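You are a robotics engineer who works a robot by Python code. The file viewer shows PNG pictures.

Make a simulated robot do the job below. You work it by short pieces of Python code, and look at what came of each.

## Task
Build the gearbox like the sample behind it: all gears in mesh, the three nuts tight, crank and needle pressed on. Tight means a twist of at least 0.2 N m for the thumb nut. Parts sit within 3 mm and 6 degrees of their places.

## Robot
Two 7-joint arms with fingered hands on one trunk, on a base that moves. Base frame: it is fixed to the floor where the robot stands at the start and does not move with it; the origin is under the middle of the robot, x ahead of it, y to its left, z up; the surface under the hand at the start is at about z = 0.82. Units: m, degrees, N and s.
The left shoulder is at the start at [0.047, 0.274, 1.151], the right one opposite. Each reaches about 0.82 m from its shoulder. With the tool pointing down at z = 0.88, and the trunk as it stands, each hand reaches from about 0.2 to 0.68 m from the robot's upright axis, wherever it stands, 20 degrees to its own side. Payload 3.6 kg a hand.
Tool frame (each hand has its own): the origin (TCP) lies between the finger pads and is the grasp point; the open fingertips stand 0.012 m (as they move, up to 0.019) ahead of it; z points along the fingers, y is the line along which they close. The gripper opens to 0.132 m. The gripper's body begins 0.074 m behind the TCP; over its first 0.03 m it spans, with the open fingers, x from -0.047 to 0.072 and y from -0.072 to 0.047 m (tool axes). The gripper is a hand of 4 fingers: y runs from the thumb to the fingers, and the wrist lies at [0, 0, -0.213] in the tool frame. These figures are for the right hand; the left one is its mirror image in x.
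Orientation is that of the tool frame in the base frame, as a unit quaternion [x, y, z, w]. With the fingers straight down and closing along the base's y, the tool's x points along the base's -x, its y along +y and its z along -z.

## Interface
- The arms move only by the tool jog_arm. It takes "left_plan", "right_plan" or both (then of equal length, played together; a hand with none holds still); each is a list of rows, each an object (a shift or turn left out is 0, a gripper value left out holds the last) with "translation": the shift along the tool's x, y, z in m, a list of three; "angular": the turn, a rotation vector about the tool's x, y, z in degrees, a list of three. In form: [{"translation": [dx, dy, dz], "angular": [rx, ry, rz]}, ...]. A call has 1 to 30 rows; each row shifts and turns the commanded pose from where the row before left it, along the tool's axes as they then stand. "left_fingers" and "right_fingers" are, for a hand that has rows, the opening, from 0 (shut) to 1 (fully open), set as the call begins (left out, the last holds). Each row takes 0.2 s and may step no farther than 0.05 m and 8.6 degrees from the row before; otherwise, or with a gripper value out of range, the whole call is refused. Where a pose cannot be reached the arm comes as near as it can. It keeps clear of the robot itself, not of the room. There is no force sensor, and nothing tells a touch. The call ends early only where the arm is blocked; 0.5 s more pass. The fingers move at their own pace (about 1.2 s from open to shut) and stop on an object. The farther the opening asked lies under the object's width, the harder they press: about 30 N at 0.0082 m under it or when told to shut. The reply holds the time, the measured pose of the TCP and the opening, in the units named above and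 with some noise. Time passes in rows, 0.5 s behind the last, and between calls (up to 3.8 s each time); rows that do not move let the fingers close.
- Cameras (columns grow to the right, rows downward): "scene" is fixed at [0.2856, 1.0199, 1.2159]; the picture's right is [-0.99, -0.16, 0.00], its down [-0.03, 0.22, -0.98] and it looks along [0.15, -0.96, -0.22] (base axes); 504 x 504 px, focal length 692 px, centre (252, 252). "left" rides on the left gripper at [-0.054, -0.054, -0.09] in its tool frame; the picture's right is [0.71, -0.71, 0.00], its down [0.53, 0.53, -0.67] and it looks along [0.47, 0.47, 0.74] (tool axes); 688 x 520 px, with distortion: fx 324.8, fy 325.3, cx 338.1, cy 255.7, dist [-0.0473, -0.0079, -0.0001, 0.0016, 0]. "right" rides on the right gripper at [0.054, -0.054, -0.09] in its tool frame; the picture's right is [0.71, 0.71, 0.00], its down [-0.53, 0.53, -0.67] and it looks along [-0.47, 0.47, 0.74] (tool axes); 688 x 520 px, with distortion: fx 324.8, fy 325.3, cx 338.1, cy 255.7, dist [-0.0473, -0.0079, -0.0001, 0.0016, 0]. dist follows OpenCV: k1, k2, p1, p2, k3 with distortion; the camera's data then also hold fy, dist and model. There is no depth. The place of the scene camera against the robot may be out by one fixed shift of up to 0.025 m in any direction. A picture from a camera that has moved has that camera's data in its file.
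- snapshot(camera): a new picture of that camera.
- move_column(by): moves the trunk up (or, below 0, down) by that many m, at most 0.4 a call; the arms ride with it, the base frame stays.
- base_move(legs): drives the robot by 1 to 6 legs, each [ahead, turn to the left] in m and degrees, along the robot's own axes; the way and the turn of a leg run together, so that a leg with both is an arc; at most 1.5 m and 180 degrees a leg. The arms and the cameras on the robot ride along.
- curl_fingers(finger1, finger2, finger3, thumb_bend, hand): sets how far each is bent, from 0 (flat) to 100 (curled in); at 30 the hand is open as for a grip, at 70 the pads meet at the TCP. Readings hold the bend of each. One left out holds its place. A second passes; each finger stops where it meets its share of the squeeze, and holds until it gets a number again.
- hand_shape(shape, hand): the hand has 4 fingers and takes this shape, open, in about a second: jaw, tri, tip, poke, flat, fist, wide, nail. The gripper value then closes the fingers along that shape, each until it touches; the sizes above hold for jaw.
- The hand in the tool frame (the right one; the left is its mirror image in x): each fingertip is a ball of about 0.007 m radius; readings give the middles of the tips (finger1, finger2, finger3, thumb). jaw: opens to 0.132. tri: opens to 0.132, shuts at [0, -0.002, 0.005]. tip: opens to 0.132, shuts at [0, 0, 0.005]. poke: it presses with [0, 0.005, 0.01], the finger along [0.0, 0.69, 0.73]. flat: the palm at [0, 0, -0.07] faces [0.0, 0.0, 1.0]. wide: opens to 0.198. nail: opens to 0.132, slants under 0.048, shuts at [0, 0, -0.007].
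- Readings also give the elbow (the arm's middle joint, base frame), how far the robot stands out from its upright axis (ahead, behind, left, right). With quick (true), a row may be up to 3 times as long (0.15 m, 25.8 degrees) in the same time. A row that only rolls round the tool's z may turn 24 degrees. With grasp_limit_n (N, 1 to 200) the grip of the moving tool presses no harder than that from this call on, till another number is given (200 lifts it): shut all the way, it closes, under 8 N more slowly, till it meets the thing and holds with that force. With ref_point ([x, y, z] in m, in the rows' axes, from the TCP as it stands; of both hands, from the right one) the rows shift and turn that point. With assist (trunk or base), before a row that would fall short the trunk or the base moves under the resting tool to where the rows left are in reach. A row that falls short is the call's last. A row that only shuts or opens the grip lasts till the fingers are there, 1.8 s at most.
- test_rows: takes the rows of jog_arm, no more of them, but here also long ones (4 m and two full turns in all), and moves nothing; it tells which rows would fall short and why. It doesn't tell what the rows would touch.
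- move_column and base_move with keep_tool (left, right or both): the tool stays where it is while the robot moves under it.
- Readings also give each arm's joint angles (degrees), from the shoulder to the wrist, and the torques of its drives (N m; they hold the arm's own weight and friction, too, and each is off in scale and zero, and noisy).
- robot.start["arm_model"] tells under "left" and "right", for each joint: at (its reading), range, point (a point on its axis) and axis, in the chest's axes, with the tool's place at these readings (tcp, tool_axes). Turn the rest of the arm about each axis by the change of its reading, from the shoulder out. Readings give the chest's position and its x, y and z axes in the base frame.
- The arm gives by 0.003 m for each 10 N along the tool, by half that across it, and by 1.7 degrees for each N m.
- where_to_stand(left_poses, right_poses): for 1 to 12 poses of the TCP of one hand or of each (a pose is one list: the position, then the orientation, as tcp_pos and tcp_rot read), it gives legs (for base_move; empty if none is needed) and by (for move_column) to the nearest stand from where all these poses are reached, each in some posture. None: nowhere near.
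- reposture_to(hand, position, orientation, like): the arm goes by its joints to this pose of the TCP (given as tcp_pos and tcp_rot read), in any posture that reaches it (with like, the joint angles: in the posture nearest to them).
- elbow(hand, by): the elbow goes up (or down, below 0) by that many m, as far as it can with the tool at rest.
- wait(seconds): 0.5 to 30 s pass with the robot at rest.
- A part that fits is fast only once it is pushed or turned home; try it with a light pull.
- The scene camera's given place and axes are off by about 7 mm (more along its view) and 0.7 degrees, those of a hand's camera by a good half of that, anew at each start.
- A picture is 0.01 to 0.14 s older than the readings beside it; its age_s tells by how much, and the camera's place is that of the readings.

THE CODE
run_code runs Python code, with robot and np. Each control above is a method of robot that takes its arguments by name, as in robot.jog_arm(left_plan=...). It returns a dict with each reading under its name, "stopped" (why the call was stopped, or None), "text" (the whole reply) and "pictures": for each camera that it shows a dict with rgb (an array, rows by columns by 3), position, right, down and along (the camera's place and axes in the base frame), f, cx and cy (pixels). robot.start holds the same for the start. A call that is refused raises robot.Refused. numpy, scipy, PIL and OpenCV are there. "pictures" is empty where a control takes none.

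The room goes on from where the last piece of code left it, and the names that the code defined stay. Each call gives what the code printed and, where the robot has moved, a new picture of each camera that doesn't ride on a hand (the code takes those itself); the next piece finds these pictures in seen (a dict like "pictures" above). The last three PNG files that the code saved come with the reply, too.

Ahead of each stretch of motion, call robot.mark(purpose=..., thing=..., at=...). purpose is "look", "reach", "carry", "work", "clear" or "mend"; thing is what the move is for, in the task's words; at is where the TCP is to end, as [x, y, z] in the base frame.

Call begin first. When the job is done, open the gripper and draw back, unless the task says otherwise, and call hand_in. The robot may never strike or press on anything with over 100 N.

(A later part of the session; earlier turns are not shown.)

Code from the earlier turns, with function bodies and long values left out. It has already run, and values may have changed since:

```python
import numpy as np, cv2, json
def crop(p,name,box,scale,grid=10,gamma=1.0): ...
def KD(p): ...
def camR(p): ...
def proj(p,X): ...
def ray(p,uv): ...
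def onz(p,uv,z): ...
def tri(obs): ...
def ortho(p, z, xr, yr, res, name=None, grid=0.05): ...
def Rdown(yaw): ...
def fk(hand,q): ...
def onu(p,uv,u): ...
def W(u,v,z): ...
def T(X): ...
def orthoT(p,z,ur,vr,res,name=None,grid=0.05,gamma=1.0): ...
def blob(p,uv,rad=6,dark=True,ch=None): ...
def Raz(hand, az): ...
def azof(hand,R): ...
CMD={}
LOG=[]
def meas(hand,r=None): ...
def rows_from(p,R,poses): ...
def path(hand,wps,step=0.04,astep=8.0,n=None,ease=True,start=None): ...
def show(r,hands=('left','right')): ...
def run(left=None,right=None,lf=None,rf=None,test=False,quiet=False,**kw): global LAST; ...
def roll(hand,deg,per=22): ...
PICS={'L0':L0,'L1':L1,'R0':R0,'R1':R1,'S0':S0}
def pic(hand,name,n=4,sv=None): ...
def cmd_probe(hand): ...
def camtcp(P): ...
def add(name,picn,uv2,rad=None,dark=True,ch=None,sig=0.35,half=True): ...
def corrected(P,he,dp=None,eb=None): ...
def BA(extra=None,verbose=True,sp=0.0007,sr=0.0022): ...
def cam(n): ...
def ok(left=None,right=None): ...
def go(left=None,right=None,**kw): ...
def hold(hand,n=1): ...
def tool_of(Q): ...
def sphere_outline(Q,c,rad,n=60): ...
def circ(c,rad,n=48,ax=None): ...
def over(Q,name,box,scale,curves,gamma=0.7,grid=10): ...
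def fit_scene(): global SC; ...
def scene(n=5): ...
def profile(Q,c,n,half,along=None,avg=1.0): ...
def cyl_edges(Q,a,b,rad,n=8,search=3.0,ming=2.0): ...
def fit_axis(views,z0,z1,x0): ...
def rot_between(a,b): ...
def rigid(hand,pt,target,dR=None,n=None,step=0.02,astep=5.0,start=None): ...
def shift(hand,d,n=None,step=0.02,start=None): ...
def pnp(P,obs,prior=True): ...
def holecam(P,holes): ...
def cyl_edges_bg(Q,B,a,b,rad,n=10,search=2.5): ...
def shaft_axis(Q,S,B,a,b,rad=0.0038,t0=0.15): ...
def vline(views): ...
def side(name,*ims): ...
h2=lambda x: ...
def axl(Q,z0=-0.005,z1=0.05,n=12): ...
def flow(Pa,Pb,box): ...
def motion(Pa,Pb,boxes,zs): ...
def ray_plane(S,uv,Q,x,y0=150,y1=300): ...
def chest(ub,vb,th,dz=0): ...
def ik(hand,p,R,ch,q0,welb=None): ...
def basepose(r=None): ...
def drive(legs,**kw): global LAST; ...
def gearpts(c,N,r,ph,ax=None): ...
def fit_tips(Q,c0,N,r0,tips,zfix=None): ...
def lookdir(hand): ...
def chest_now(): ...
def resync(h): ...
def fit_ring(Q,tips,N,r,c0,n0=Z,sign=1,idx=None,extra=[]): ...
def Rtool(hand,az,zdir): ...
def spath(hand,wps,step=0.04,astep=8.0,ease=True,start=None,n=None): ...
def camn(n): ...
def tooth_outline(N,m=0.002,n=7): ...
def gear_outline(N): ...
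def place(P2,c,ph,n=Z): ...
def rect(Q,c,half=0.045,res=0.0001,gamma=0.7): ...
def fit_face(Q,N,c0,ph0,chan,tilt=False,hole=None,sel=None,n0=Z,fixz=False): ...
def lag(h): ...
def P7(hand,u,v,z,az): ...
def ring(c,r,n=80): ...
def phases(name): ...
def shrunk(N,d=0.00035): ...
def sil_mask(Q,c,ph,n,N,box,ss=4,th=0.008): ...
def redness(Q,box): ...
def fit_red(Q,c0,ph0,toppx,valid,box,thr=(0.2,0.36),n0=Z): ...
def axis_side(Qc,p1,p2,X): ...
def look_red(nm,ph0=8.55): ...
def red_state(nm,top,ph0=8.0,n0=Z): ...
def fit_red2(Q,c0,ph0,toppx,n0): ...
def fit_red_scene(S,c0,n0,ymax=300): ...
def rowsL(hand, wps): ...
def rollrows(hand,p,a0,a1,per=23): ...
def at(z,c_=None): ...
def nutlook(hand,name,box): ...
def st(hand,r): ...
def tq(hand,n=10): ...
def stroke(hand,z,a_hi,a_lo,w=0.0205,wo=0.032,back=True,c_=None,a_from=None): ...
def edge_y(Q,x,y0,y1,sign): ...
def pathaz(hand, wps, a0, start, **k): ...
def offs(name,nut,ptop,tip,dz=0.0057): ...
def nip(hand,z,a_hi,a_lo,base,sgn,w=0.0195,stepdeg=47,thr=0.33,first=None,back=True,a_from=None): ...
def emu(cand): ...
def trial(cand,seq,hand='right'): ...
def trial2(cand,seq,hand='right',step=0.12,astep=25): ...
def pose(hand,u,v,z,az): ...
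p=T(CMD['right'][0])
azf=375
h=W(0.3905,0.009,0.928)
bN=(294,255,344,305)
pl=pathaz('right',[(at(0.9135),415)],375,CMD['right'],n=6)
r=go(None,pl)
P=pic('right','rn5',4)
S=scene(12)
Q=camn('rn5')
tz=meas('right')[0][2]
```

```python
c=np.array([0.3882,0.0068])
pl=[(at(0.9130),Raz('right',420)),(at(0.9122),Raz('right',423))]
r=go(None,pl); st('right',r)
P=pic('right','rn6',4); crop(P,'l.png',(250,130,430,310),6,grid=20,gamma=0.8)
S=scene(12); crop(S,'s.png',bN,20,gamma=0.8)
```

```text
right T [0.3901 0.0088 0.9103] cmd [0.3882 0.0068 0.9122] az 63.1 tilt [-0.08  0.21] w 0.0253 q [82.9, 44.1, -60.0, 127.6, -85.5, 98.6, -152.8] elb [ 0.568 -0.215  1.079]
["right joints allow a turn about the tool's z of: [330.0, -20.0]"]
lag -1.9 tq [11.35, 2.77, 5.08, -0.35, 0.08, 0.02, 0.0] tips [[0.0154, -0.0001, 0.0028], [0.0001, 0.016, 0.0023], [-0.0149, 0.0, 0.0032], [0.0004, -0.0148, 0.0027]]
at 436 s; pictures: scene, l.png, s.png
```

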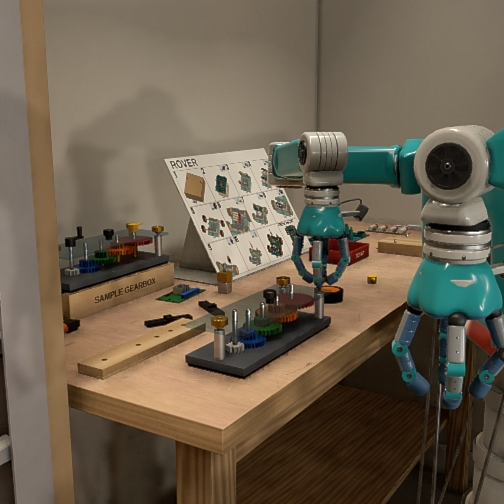

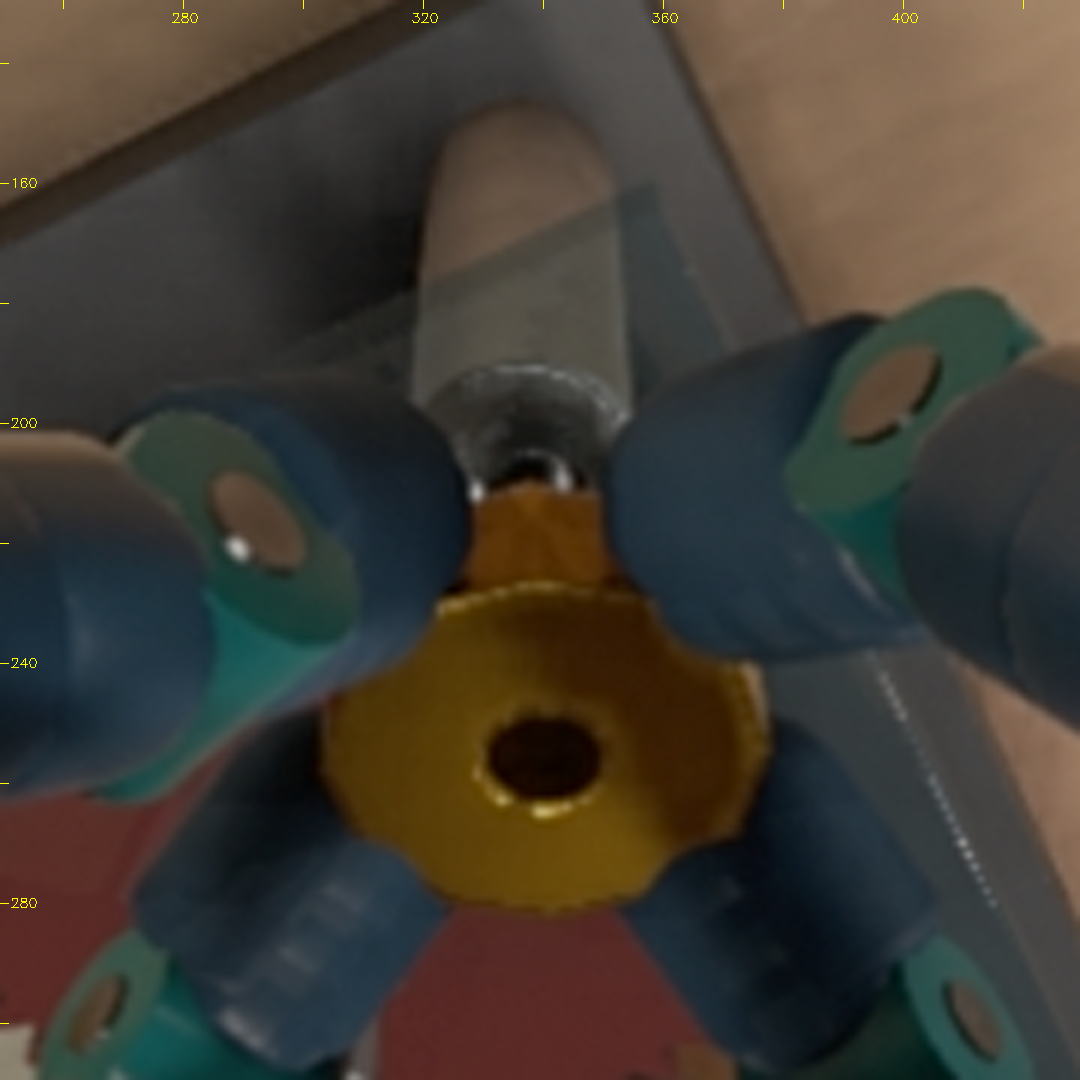

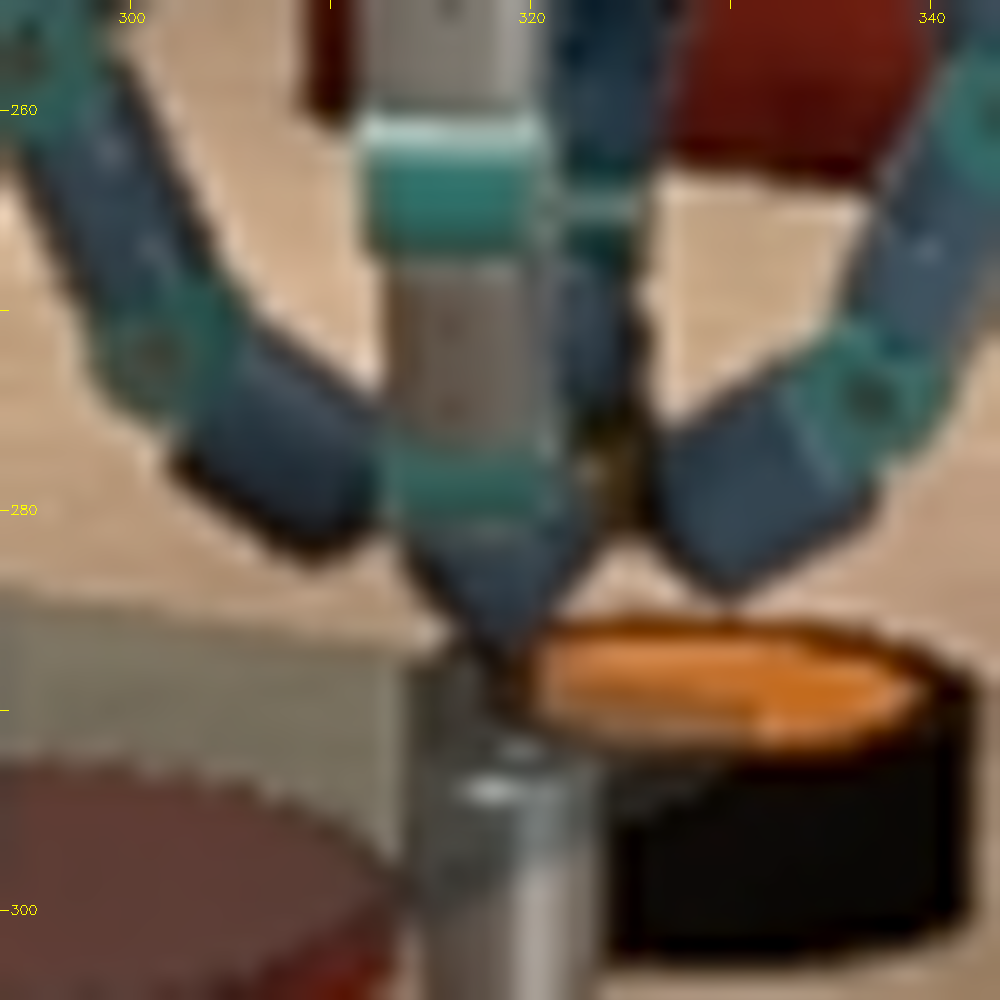

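```python
c=np.array([0.3887,0.0064])
pl=pathaz('right',[(at(0.9068),402)],423,CMD['right'],n=4)
r=go(None,pl); st('right',r)
def nutlookR(name):
    P=pic('right',name,4); crop(P,'l.png',(250,150,430,310),6,grid=20,gamma=0.8)
    S=scene(10); crop(S,'s.png',bN,20,gamma=0.8); return S
S=nutlookR('rn7')
```

```text
right T [0.3904 0.0084 0.9057] cmd [0.3887 0.0064 0.9068] az 41.8 tilt [0. 0.] w 0.0253 q [82.7, 44.2, -61.0, 127.4, -86.2, 98.0, -132.1] elb [ 0.572 -0.215  1.078]
["right joints allow a turn about the tool's z of: [300.0, -40.0]"]
lag -1.1 tq [11.17, 3.12, 5.17, -1.0, -0.36, 0.01, 0.05] tips [[0.0154, -0.0001, 0.0028], [0.0001, 0.016, 0.0023], [-0.0149, 0.0, 0.0032], [0.0004, -0.0148, 0.0027]]
at 437 s; pictures: scene, l.png, s.png
```

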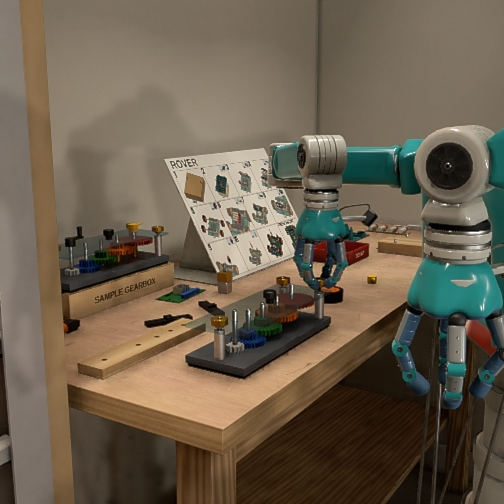

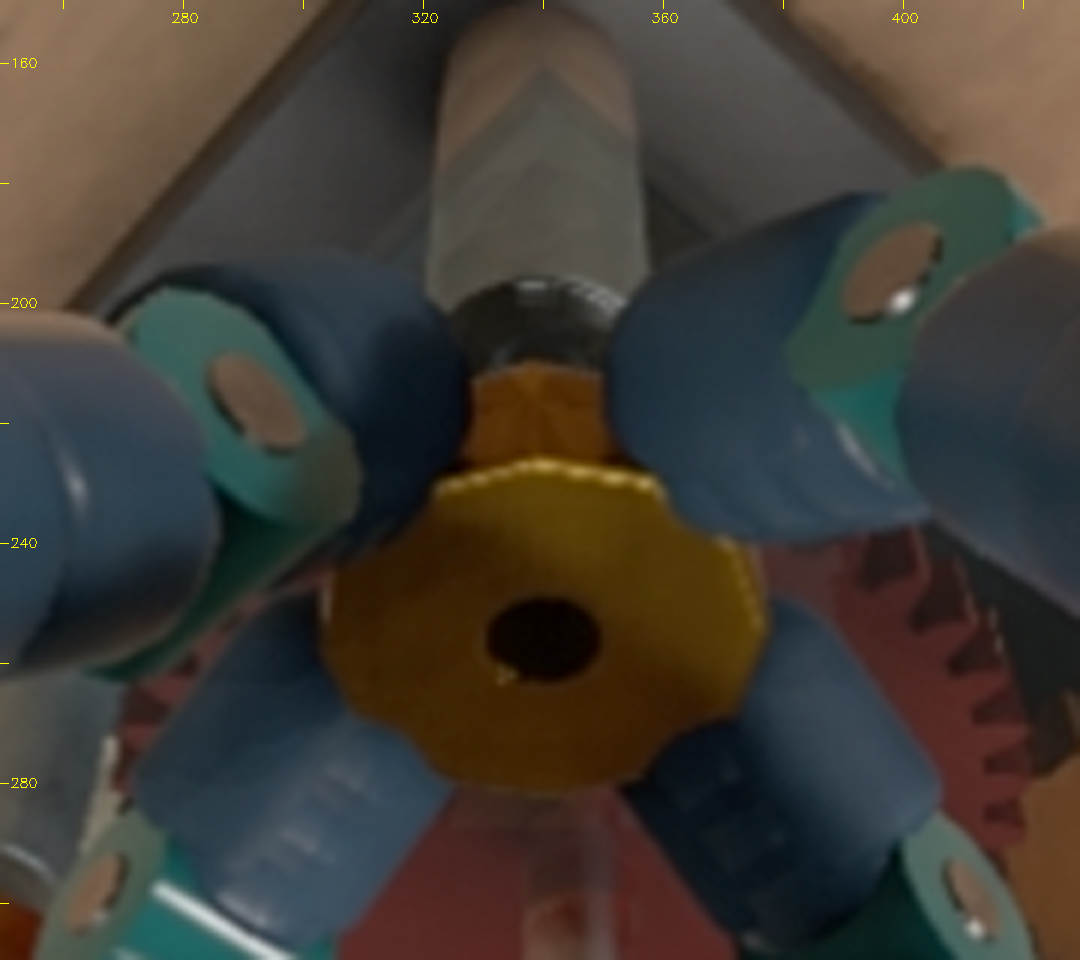

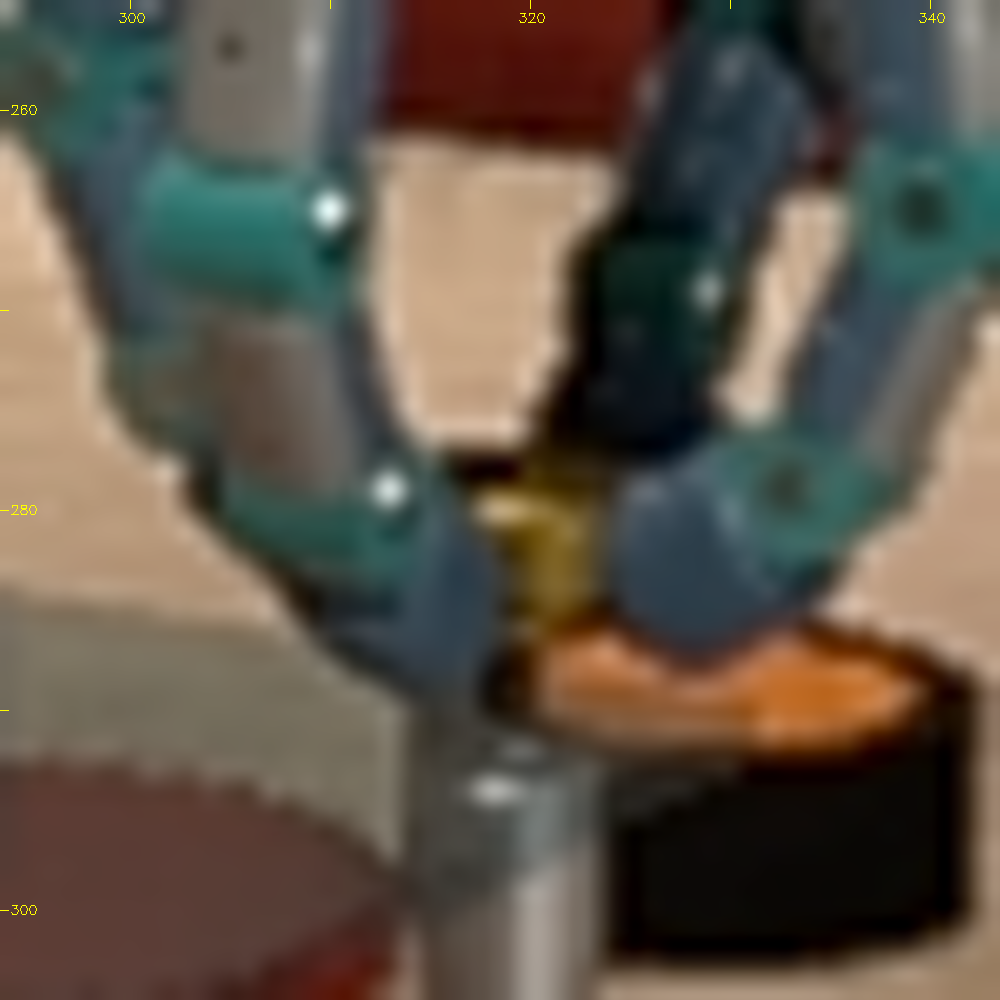

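```python
robot.mark(purpose='work',thing='thumb nut',at=list(map(float,at(0.902))))
c=np.array([0.3893,0.0070])
pl=pathaz('right',[(at(0.9018),378)],402,CMD['right'],n=3,ease=False)+rollrows('right',at(0.9018),378,108,per=23.5)
r=go(None,pl); st('right',r); S=nutlookR('rn8')
```

```text
right T [0.3915 0.0073 0.9008] cmd [0.3893 0.007  0.9018] az 107.5 tilt [ 0.32 -0.01] w 0.0248 q [89.0, 46.9, -68.8, 127.8, -84.5, 90.6, 161.6] elb [ 0.572 -0.219  1.112]
["right joints allow a turn about the tool's z of: [10.0, -330.0]"]
lag -1.0 tq [11.18, 4.25, 5.0, -0.74, -0.53, 0.11, 0.05] tips [[0.0154, -0.0001, 0.0028], [0.0001, 0.016, 0.0023], [-0.0163, -0.0005, 0.0032], [0.0004, -0.0148, 0.0027]]
at 440 s; pictures: scene, l.png, s.png
```

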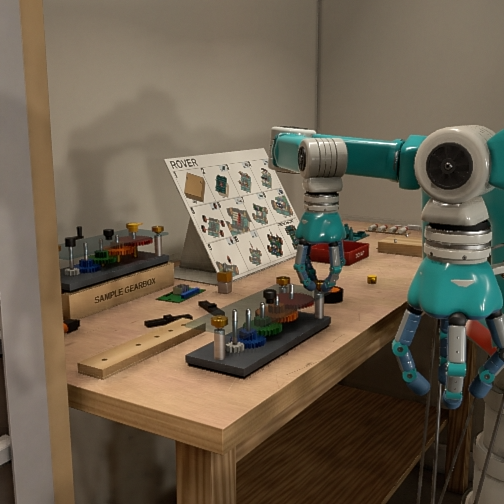

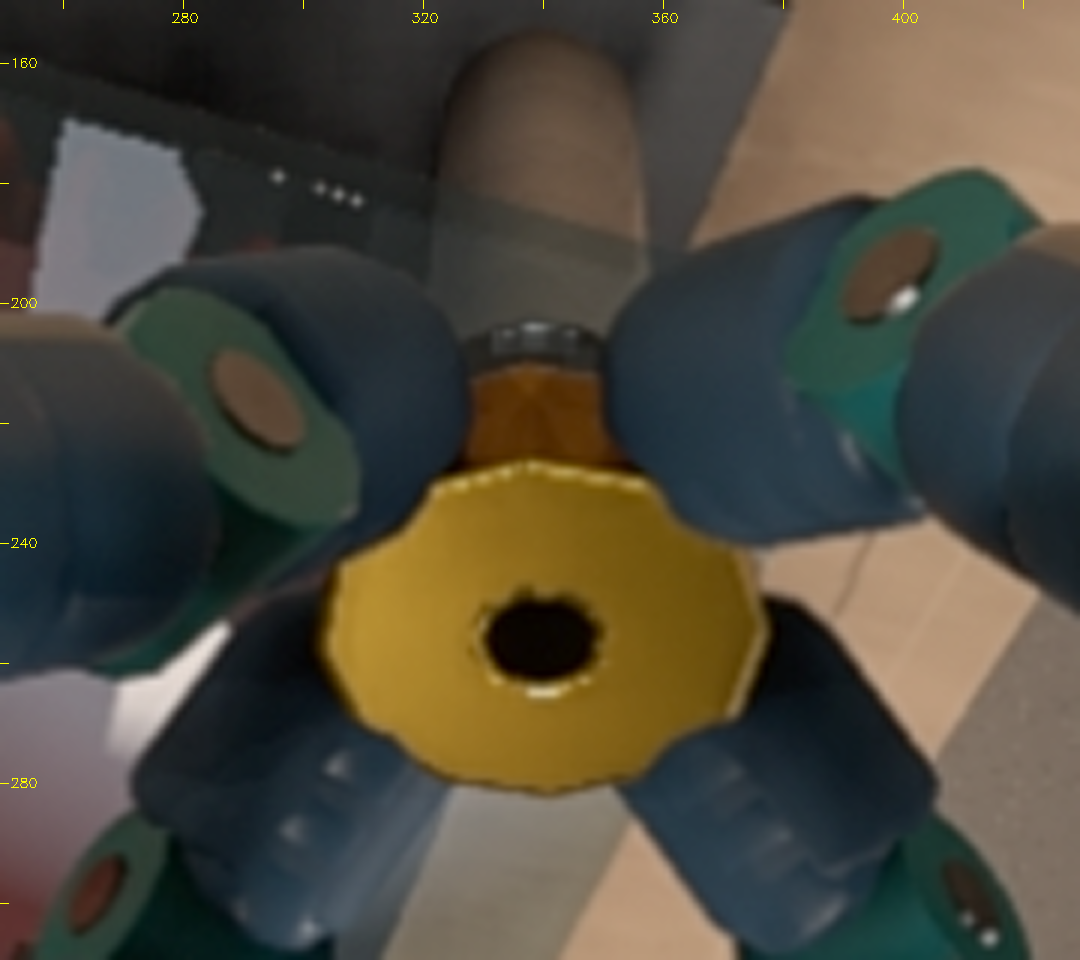

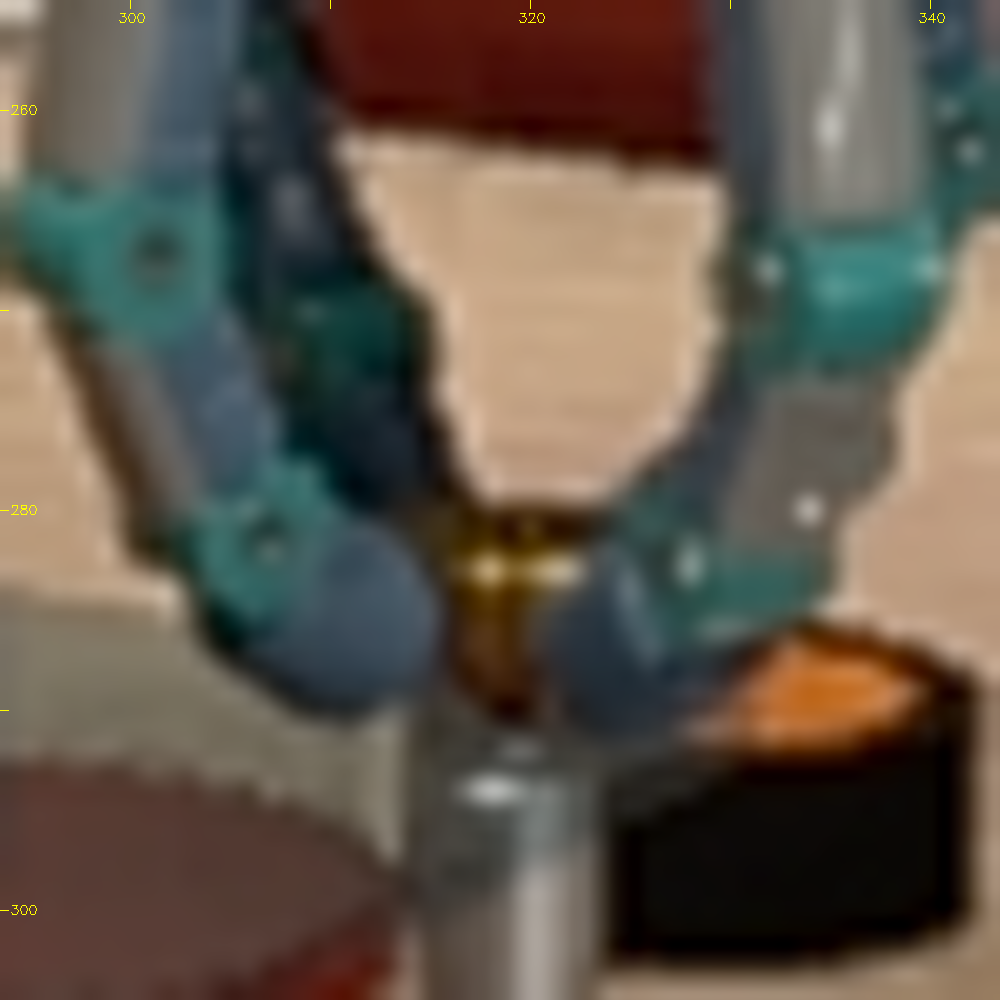

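```python
c=np.array([0.3900,0.0072])
for i,z in enumerate((0.9040,0.9037,0.9034)):
    r=stroke('right',z,428,108); P=pic('right','rn9_%d'%i,3); crop(P,'abc'[i]+'.png',(290,180,390,280),6,grid=20,gamma=0.7)
    if r['stopped'] or r['right_joint torques'][6]>0.17: break
```

```text
right T [0.3925 0.0085 0.8991] cmd [0.39   0.0072 0.904 ] az 107.4 tilt [0.01 0.16] w 0.0278 q [88.3, 46.9, -68.4, 127.7, -84.9, 90.8, 161.5] elb [ 0.57  -0.222  1.109]
["right joints allow a turn about the tool's z of: [10.0, -330.0]"]
lag -4.9 tq [12.65, 5.6, 6.09, -0.81, -0.35, 0.7, 0.05] tips [[0.0163, -0.0003, 0.003], [0.0, 0.0151, 0.0034], [-0.0141, -0.0002, 0.003], [0.0001, -0.0152, 0.0019]]
right T [0.3919 0.0076 0.9007] cmd [0.39   0.0072 0.9037] az 107.8 tilt [0. 0.] w 0.0289 q [88.4, 46.8, -68.1, 127.5, -84.4, 91.1, 161.1] elb [ 0.571 -0.218  1.107]
["right joints allow a turn about the tool's z of: [10.0, -330.0]"]
lag -3.0 tq [12.62, 4.45, 6.24, -0.87, -0.17, 0.74, 0.04] tips [[0.0158, 0.0, 0.0026], [0.0002, 0.016, 0.0033], [-0.0135, -0.0003, 0.0019], [0.0004, -0.0151, 0.0018]]
right T [0.3915 0.0087 0.9015] cmd [0.39   0.0072 0.9034] az 107.9 tilt [-0.16  0.17] w 0.0296 q [88.2, 46.8, -67.8, 127.5, -84.5, 91.3, 161.1] elb [ 0.571 -0.222  1.107]
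["right joints allow a turn about the tool's z of: [10.0, -330.0]"]
lag -1.9 tq [11.24, 5.1, 5.35, -1.01, -0.35, 0.62, 0.06] tips [[0.0153, -0.0002, 0.0026], [-0.0002, 0.0153, 0.0035], [-0.0143, 0.0002, 0.0015], [0.0003, -0.0156, 0.002]]
at 463 s; pictures: scene, a.png, b.png, c.png
```

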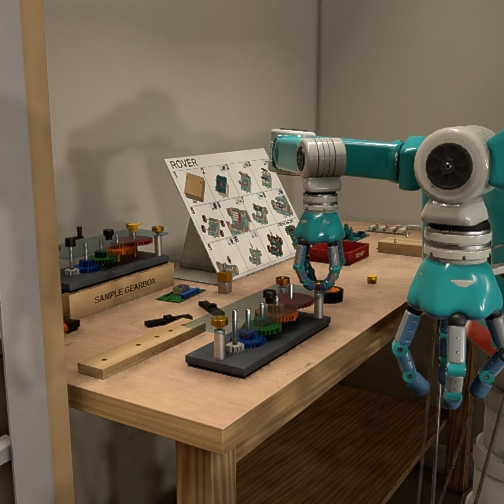

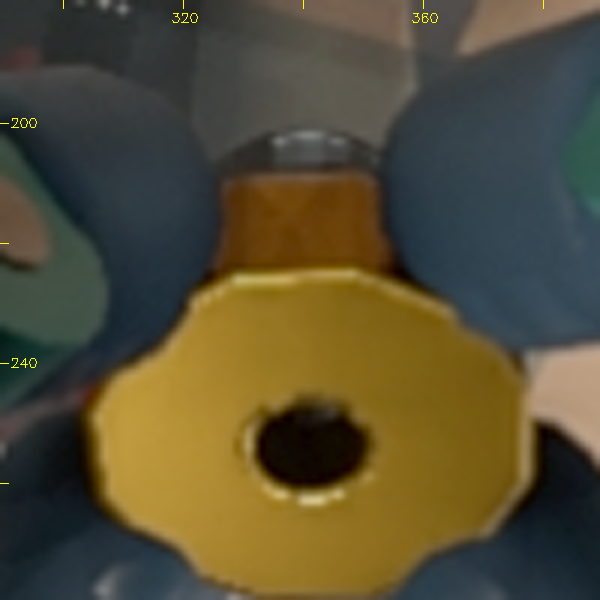

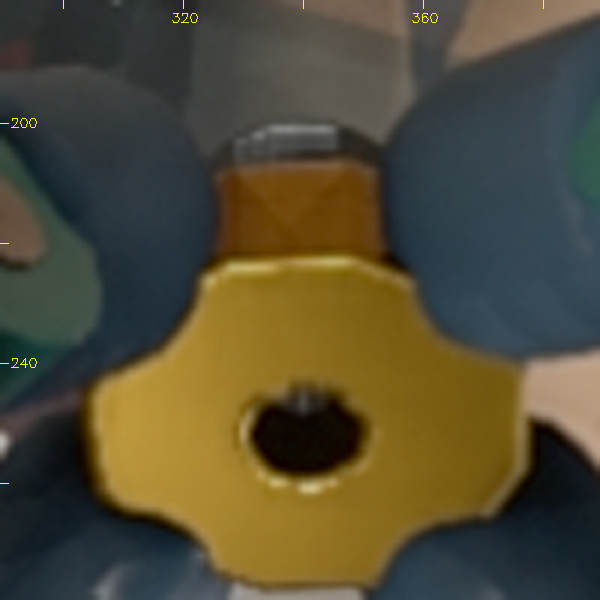

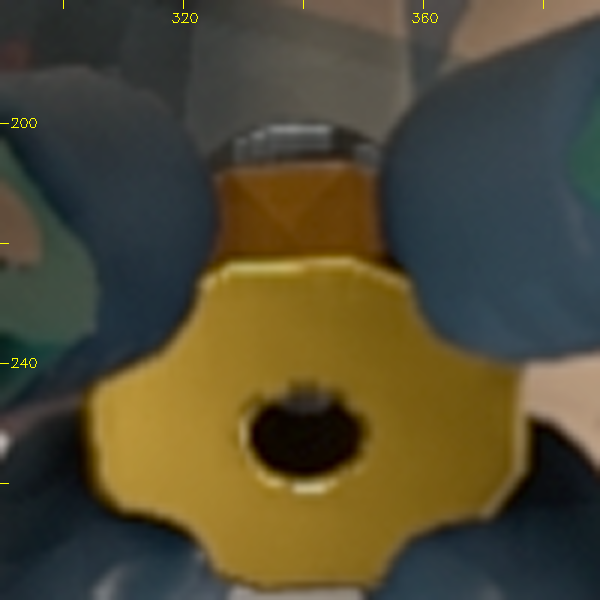

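```python
for a,r_ in LOG[-8:]:
    print(a.get('right_fingers'), r_['t'], r_['right_grip_width'], r_['right_bend'], r_['right_fingertips'], T(np.array(r_['right_tcp_pos'])), r_['right_joint torques'], r_['right_joint angles'][6])
for a,r_ in LOG:
    if 385<r_['t']<403: print(a.get('left_fingers'), r_['t'], r_['left_grip_width'], r_['left_bend'], r_['left_fingertips'])
S=scene(12); crop(S,'s.png',bN,20,gamma=0.8)
crop(PICS['rn9_2'],'a.png',(200,120,500,360),4,grid=20,gamma=0.7)
```

```text
None 436.8 0.0253 [66.0, 66.0, 66.0, 63.0] [[0.0154, -0.0001, 0.0028], [0.0001, 0.016, 0.0023], [-0.0149, 0.0, 0.0032], [0.0004, -0.0148, 0.0027]] [0.3904 0.0084 0.9057] [11.17, 3.12, 5.17, -1.0, -0.36, 0.01, 0.05] -132.1
None 440.1 0.0248 [66.0, 66.0, 66.0, 63.0] [[0.0154, -0.0001, 0.0028], [0.0001, 0.016, 0.0023], [-0.0163, -0.0005, 0.0032], [0.0004, -0.0148, 0.0027]] [0.3915 0.0073 0.9008] [11.18, 4.25, 5.0, -0.74, -0.53, 0.11, 0.05] 161.6
0.24242424242424243 443.9 0.0307 [63.0, 63.0, 64.0, 61.0] [[0.0189, 0.0004, 0.0042], [-0.0007, 0.0188, 0.0043], [-0.0176, 0.0001, 0.0035], [0.0001, -0.0171, 0.0028]] [0.3906 0.008  0.9021] [11.02, 3.09, 4.87, -0.83, -0.4, 0.01, -0.01] -158.6
0.1553030303030303 447.8 0.0278 [65.0, 66.0, 67.0, 62.0] [[0.0163, -0.0003, 0.003], [0.0, 0.0151, 0.0034], [-0.0141, -0.0002, 0.003], [0.0001, -0.0152, 0.0019]] [0.3925 0.0085 0.8991] [12.65, 5.6, 6.09, -0.81, -0.35, 0.7, 0.05] 161.5
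0.24242424242424243 451.9 0.031 [63.0, 65.0, 66.0, 61.0] [[0.0185, -0.0001, 0.0028], [0.0003, 0.0178, 0.0033], [-0.016, 0.0, 0.0029], [0.0, -0.0168, 0.0018]] [0.3924 0.0083 0.9026] [11.66, 3.26, 4.7, -0.39, -0.42, 0.03, -0.01] -158.5
0.1553030303030303 455.8 0.0289 [65.0, 66.0, 67.0, 62.0] [[0.0158, 0.0, 0.0026], [0.0002, 0.016, 0.0033], [-0.0135, -0.0003, 0.0019], [0.0004, -0.0151, 0.0018]] [0.3919 0.0076 0.9007] [12.62, 4.45, 6.24, -0.87, -0.17, 0.74, 0.04] 161.1
0.24242424242424243 459.5 0.0314 [64.0, 65.0, 66.0, 61.0] [[0.018, -0.0002, 0.0035], [0.0001, 0.0168, 0.0033], [-0.0148, 0.0001, 0.0027], [0.0002, -0.0172, 0.0012]] [0.3911 0.0085 0.9022] [11.79, 3.09, 5.25, -0.84, -0.22, 0.2, -0.01] -158.3
0.1553030303030303 463.3 0.0296 [66.0, 66.0, 67.0, 62.0] [[0.0153, -0.0002, 0.0026], [-0.0002, 0.0153, 0.0035], [-0.0143, 0.0002, 0.0015], [0.0003, -0.0156, 0.002]] [0.3915 0.0087 0.9015] [11.24, 5.1, 5.35, -1.01, -0.35, 0.62, 0.06] 161.1
0.24242424242424243 388.1 0.0332 [61.0, 61.0, 60.0, 60.0] [[-0.0222, -0.0002, 0.0048], [0.0001, 0.0219, 0.0053], [0.0226, 0.0005, 0.0055], [0.0004, -0.0224, 0.0055]]
0.1553030303030303 392.4 0.0246 [65.0, 65.0, 65.0, 62.0] [[-0.0165, 0.0003, 0.0039], [-0.0006, 0.0163, 0.0042], [0.0171, 0.0003, 0.004], [0.0006, -0.0171, 0.0038]]
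0.24242424242424243 396.7 0.0312 [60.0, 60.0, 60.0, 60.0] [[-0.0214, -0.0002, 0.0049], [0.0003, 0.0219, 0.0057], [0.0231, 0.0005, 0.0047], [0.0008, -0.0214, 0.0057]]
0.1553030303030303 400.8 0.0246 [65.0, 65.0, 65.0, 62.0] [[-0.0156, 0.0001, 0.0036], [-0.0001, 0.0159, 0.0046], [0.0169, 0.001, 0.004], [-0.0002, -0.0171, 0.0036]]
at 463 s; pictures: s.png, a.png
```

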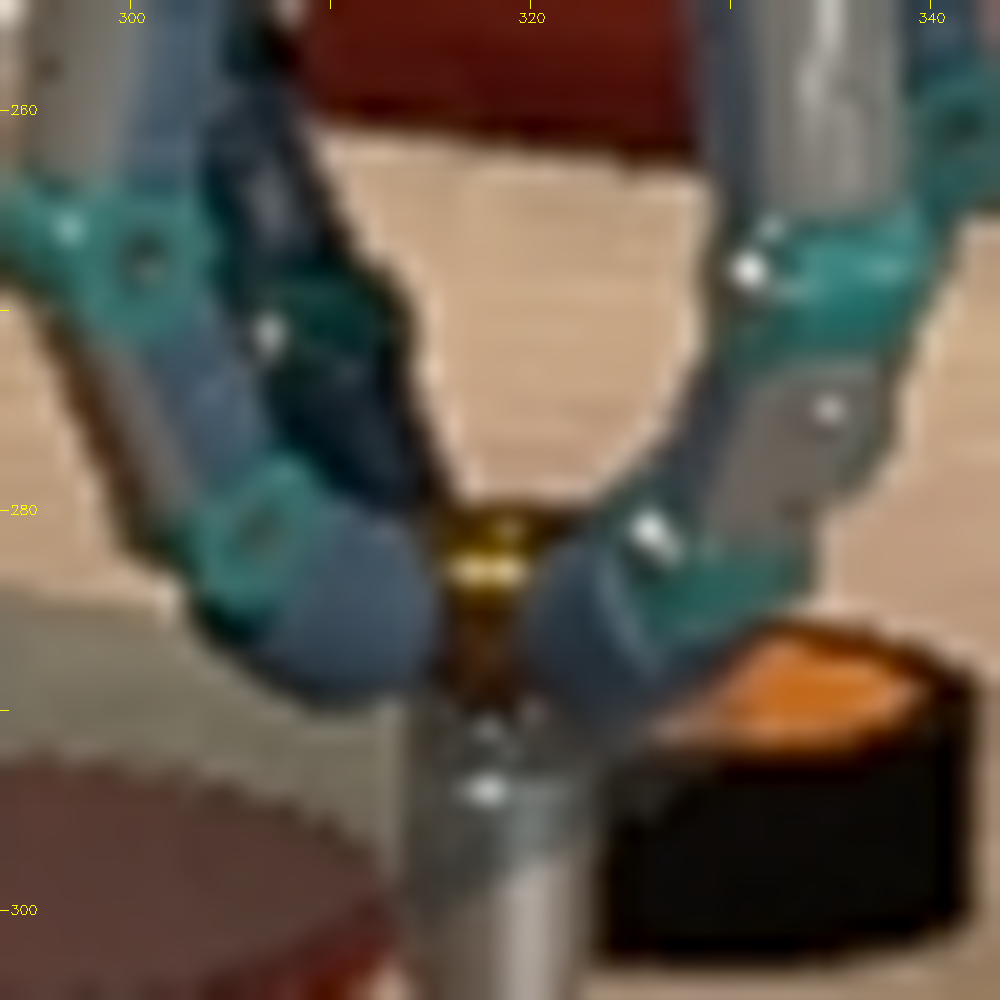

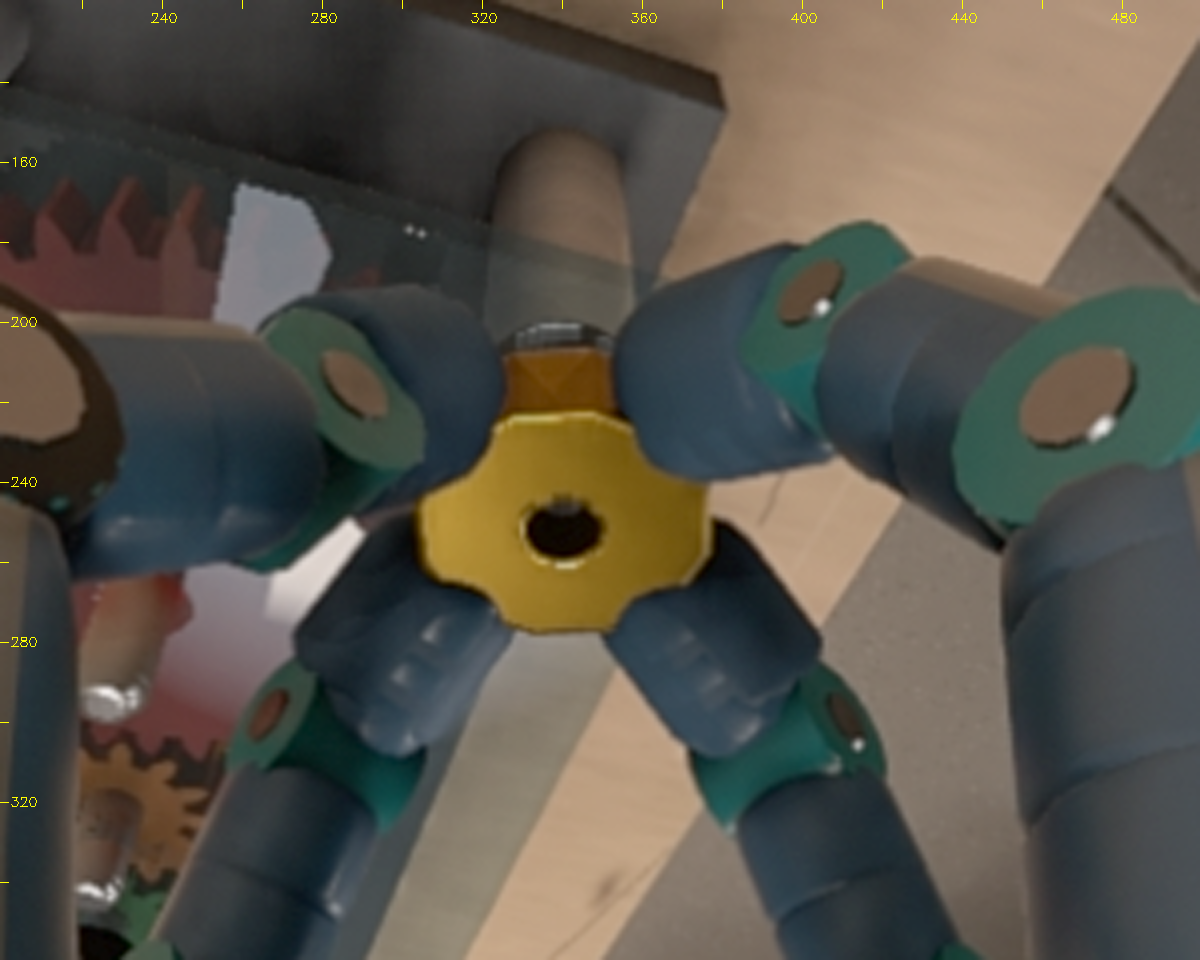

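```python
c=np.array([0.3903,0.0074]); p=at(0.9045)
r=go(None,[(p,Raz('right',108))]*3,rf=0.041/0.132); st('right',r)
tips=np.array(r['right_fingertips']); rr=np.linalg.norm(tips[:,:2],axis=1); print(rr)
if rr.min()>0.0215:
    r=go(None,rollrows('right',p,108,428,per=23.5)); st('right',r)
S=nutlookR('rn10')
```

```text
right T [0.3944 0.0099 0.9026] cmd [0.3903 0.0074 0.9045] az 107.8 tilt [0.08 0.08] w 0.0381 q [88.3, 46.9, -67.6, 127.3, -84.3, 91.5, 160.8] elb [ 0.568 -0.22   1.108]
["right joints allow a turn about the tool's z of: [10.0, -330.0]"]
lag -1.9 tq [11.67, 2.72, 5.16, -0.21, 0.09, 0.0, -0.03] tips [[0.021, 0.0007, 0.0035], [0.0003, 0.0204, 0.0038], [-0.0189, -0.0007, 0.0016], [-0.0001, -0.0202, 0.0022]]
[0.021  0.0204 0.0189 0.0202]
at 464 s; pictures: scene, l.png, s.png
```

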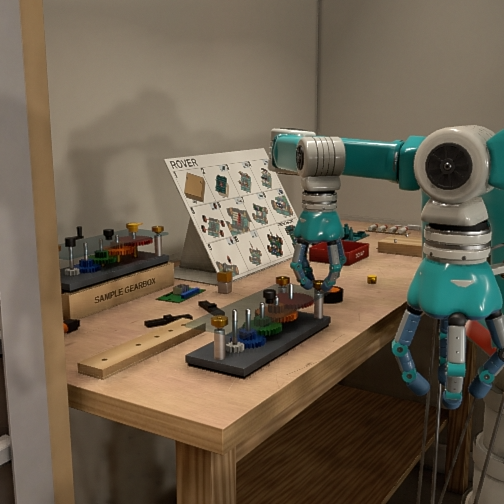

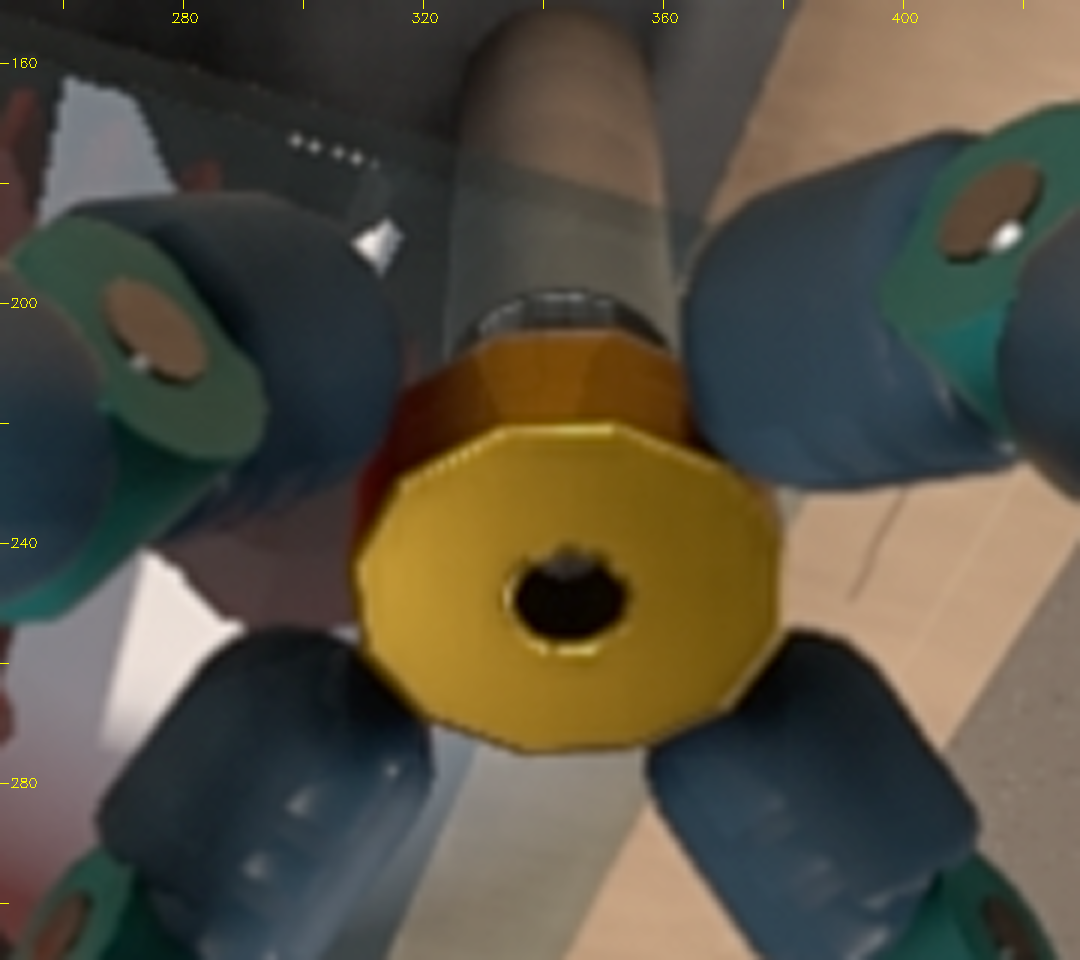

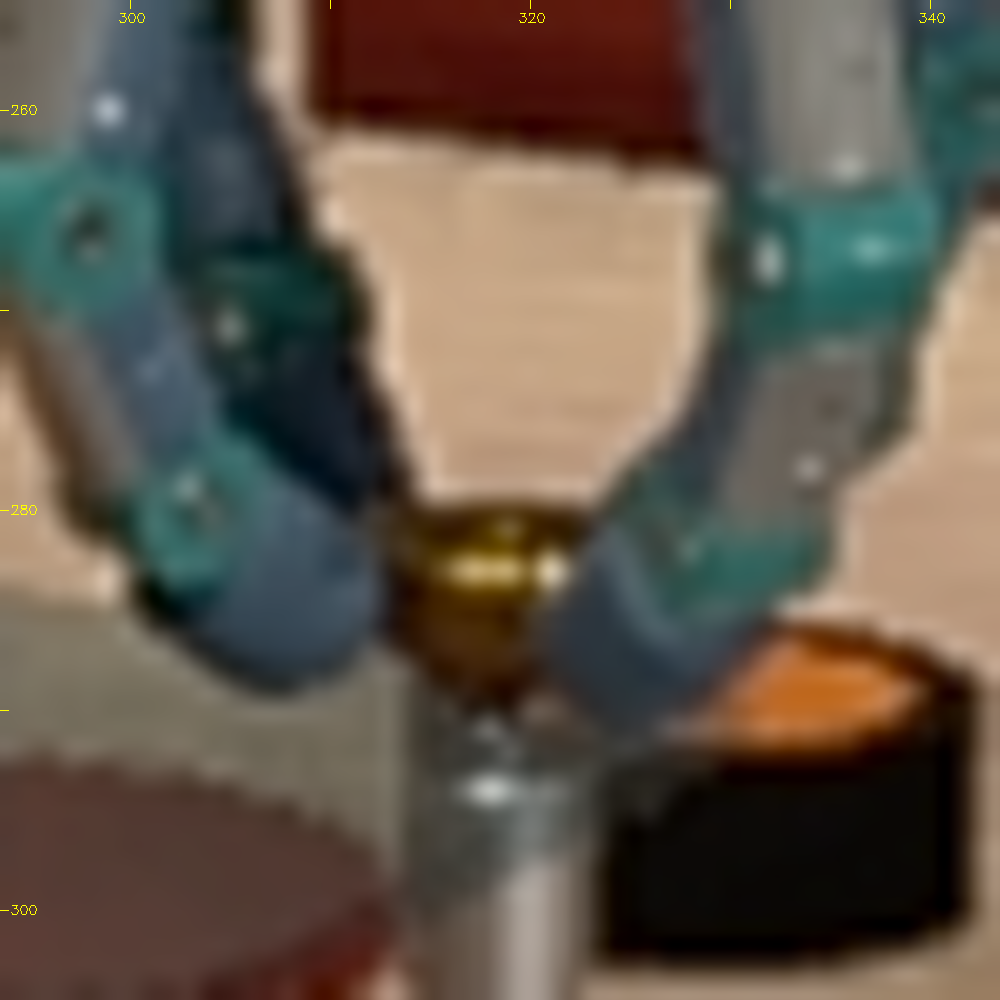

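```python
c=np.array([0.3888,0.0064]); p=at(0.9065)
r=go(None,[(p,Raz('right',108))]*2,rf=0.050/0.132); st('right',r)
tips=np.array(r['right_fingertips']); rr=np.linalg.norm(tips[:,:2],axis=1); print(rr)
if rr.min()>0.022:
    r=go(None,rollrows('right',p,108,428,per=23.5)); st('right',r)
S=nutlookR('rn11')
```

```text
right T [0.3926 0.0081 0.9052] cmd [0.3888 0.0064 0.9065] az 108.0 tilt [0.01 0.16] w 0.0494 q [88.5, 47.0, -67.3, 127.7, -83.9, 91.6, 161.0] elb [ 0.573 -0.221  1.108]
["right joints allow a turn about the tool's z of: [10.0, -330.0]"]
lag -1.3 tq [11.69, 2.71, 5.17, -0.4, 0.11, 0.04, 0.06] tips [[0.0306, -0.0008, 0.0053], [-0.0003, 0.0308, 0.0048], [-0.0312, -0.0002, 0.0053], [-0.0005, -0.0316, 0.0051]]
[0.0306 0.0308 0.0312 0.0316]
right T [0.3925 0.0084 0.9052] cmd [0.3888 0.0064 0.9065] az 67.9 tilt [-0.04  0.11] w 0.0499 q [81.1, 43.5, -59.4, 127.4, -87.0, 99.6, -158.3] elb [ 0.571 -0.214  1.07 ]
["right joints allow a turn about the tool's z of: [330.0, -10.0]"]
lag -1.3 tq [10.86, 3.5, 4.68, -0.27, -0.01, -0.07, -0.05] tips [[0.0323, 0.0003, 0.0057], [-0.0001, 0.0322, 0.0048], [-0.0323, 0.0, 0.0038], [-0.0005, -0.0316, 0.0051]]
at 469 s; pictures: scene, l.png, s.png
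```

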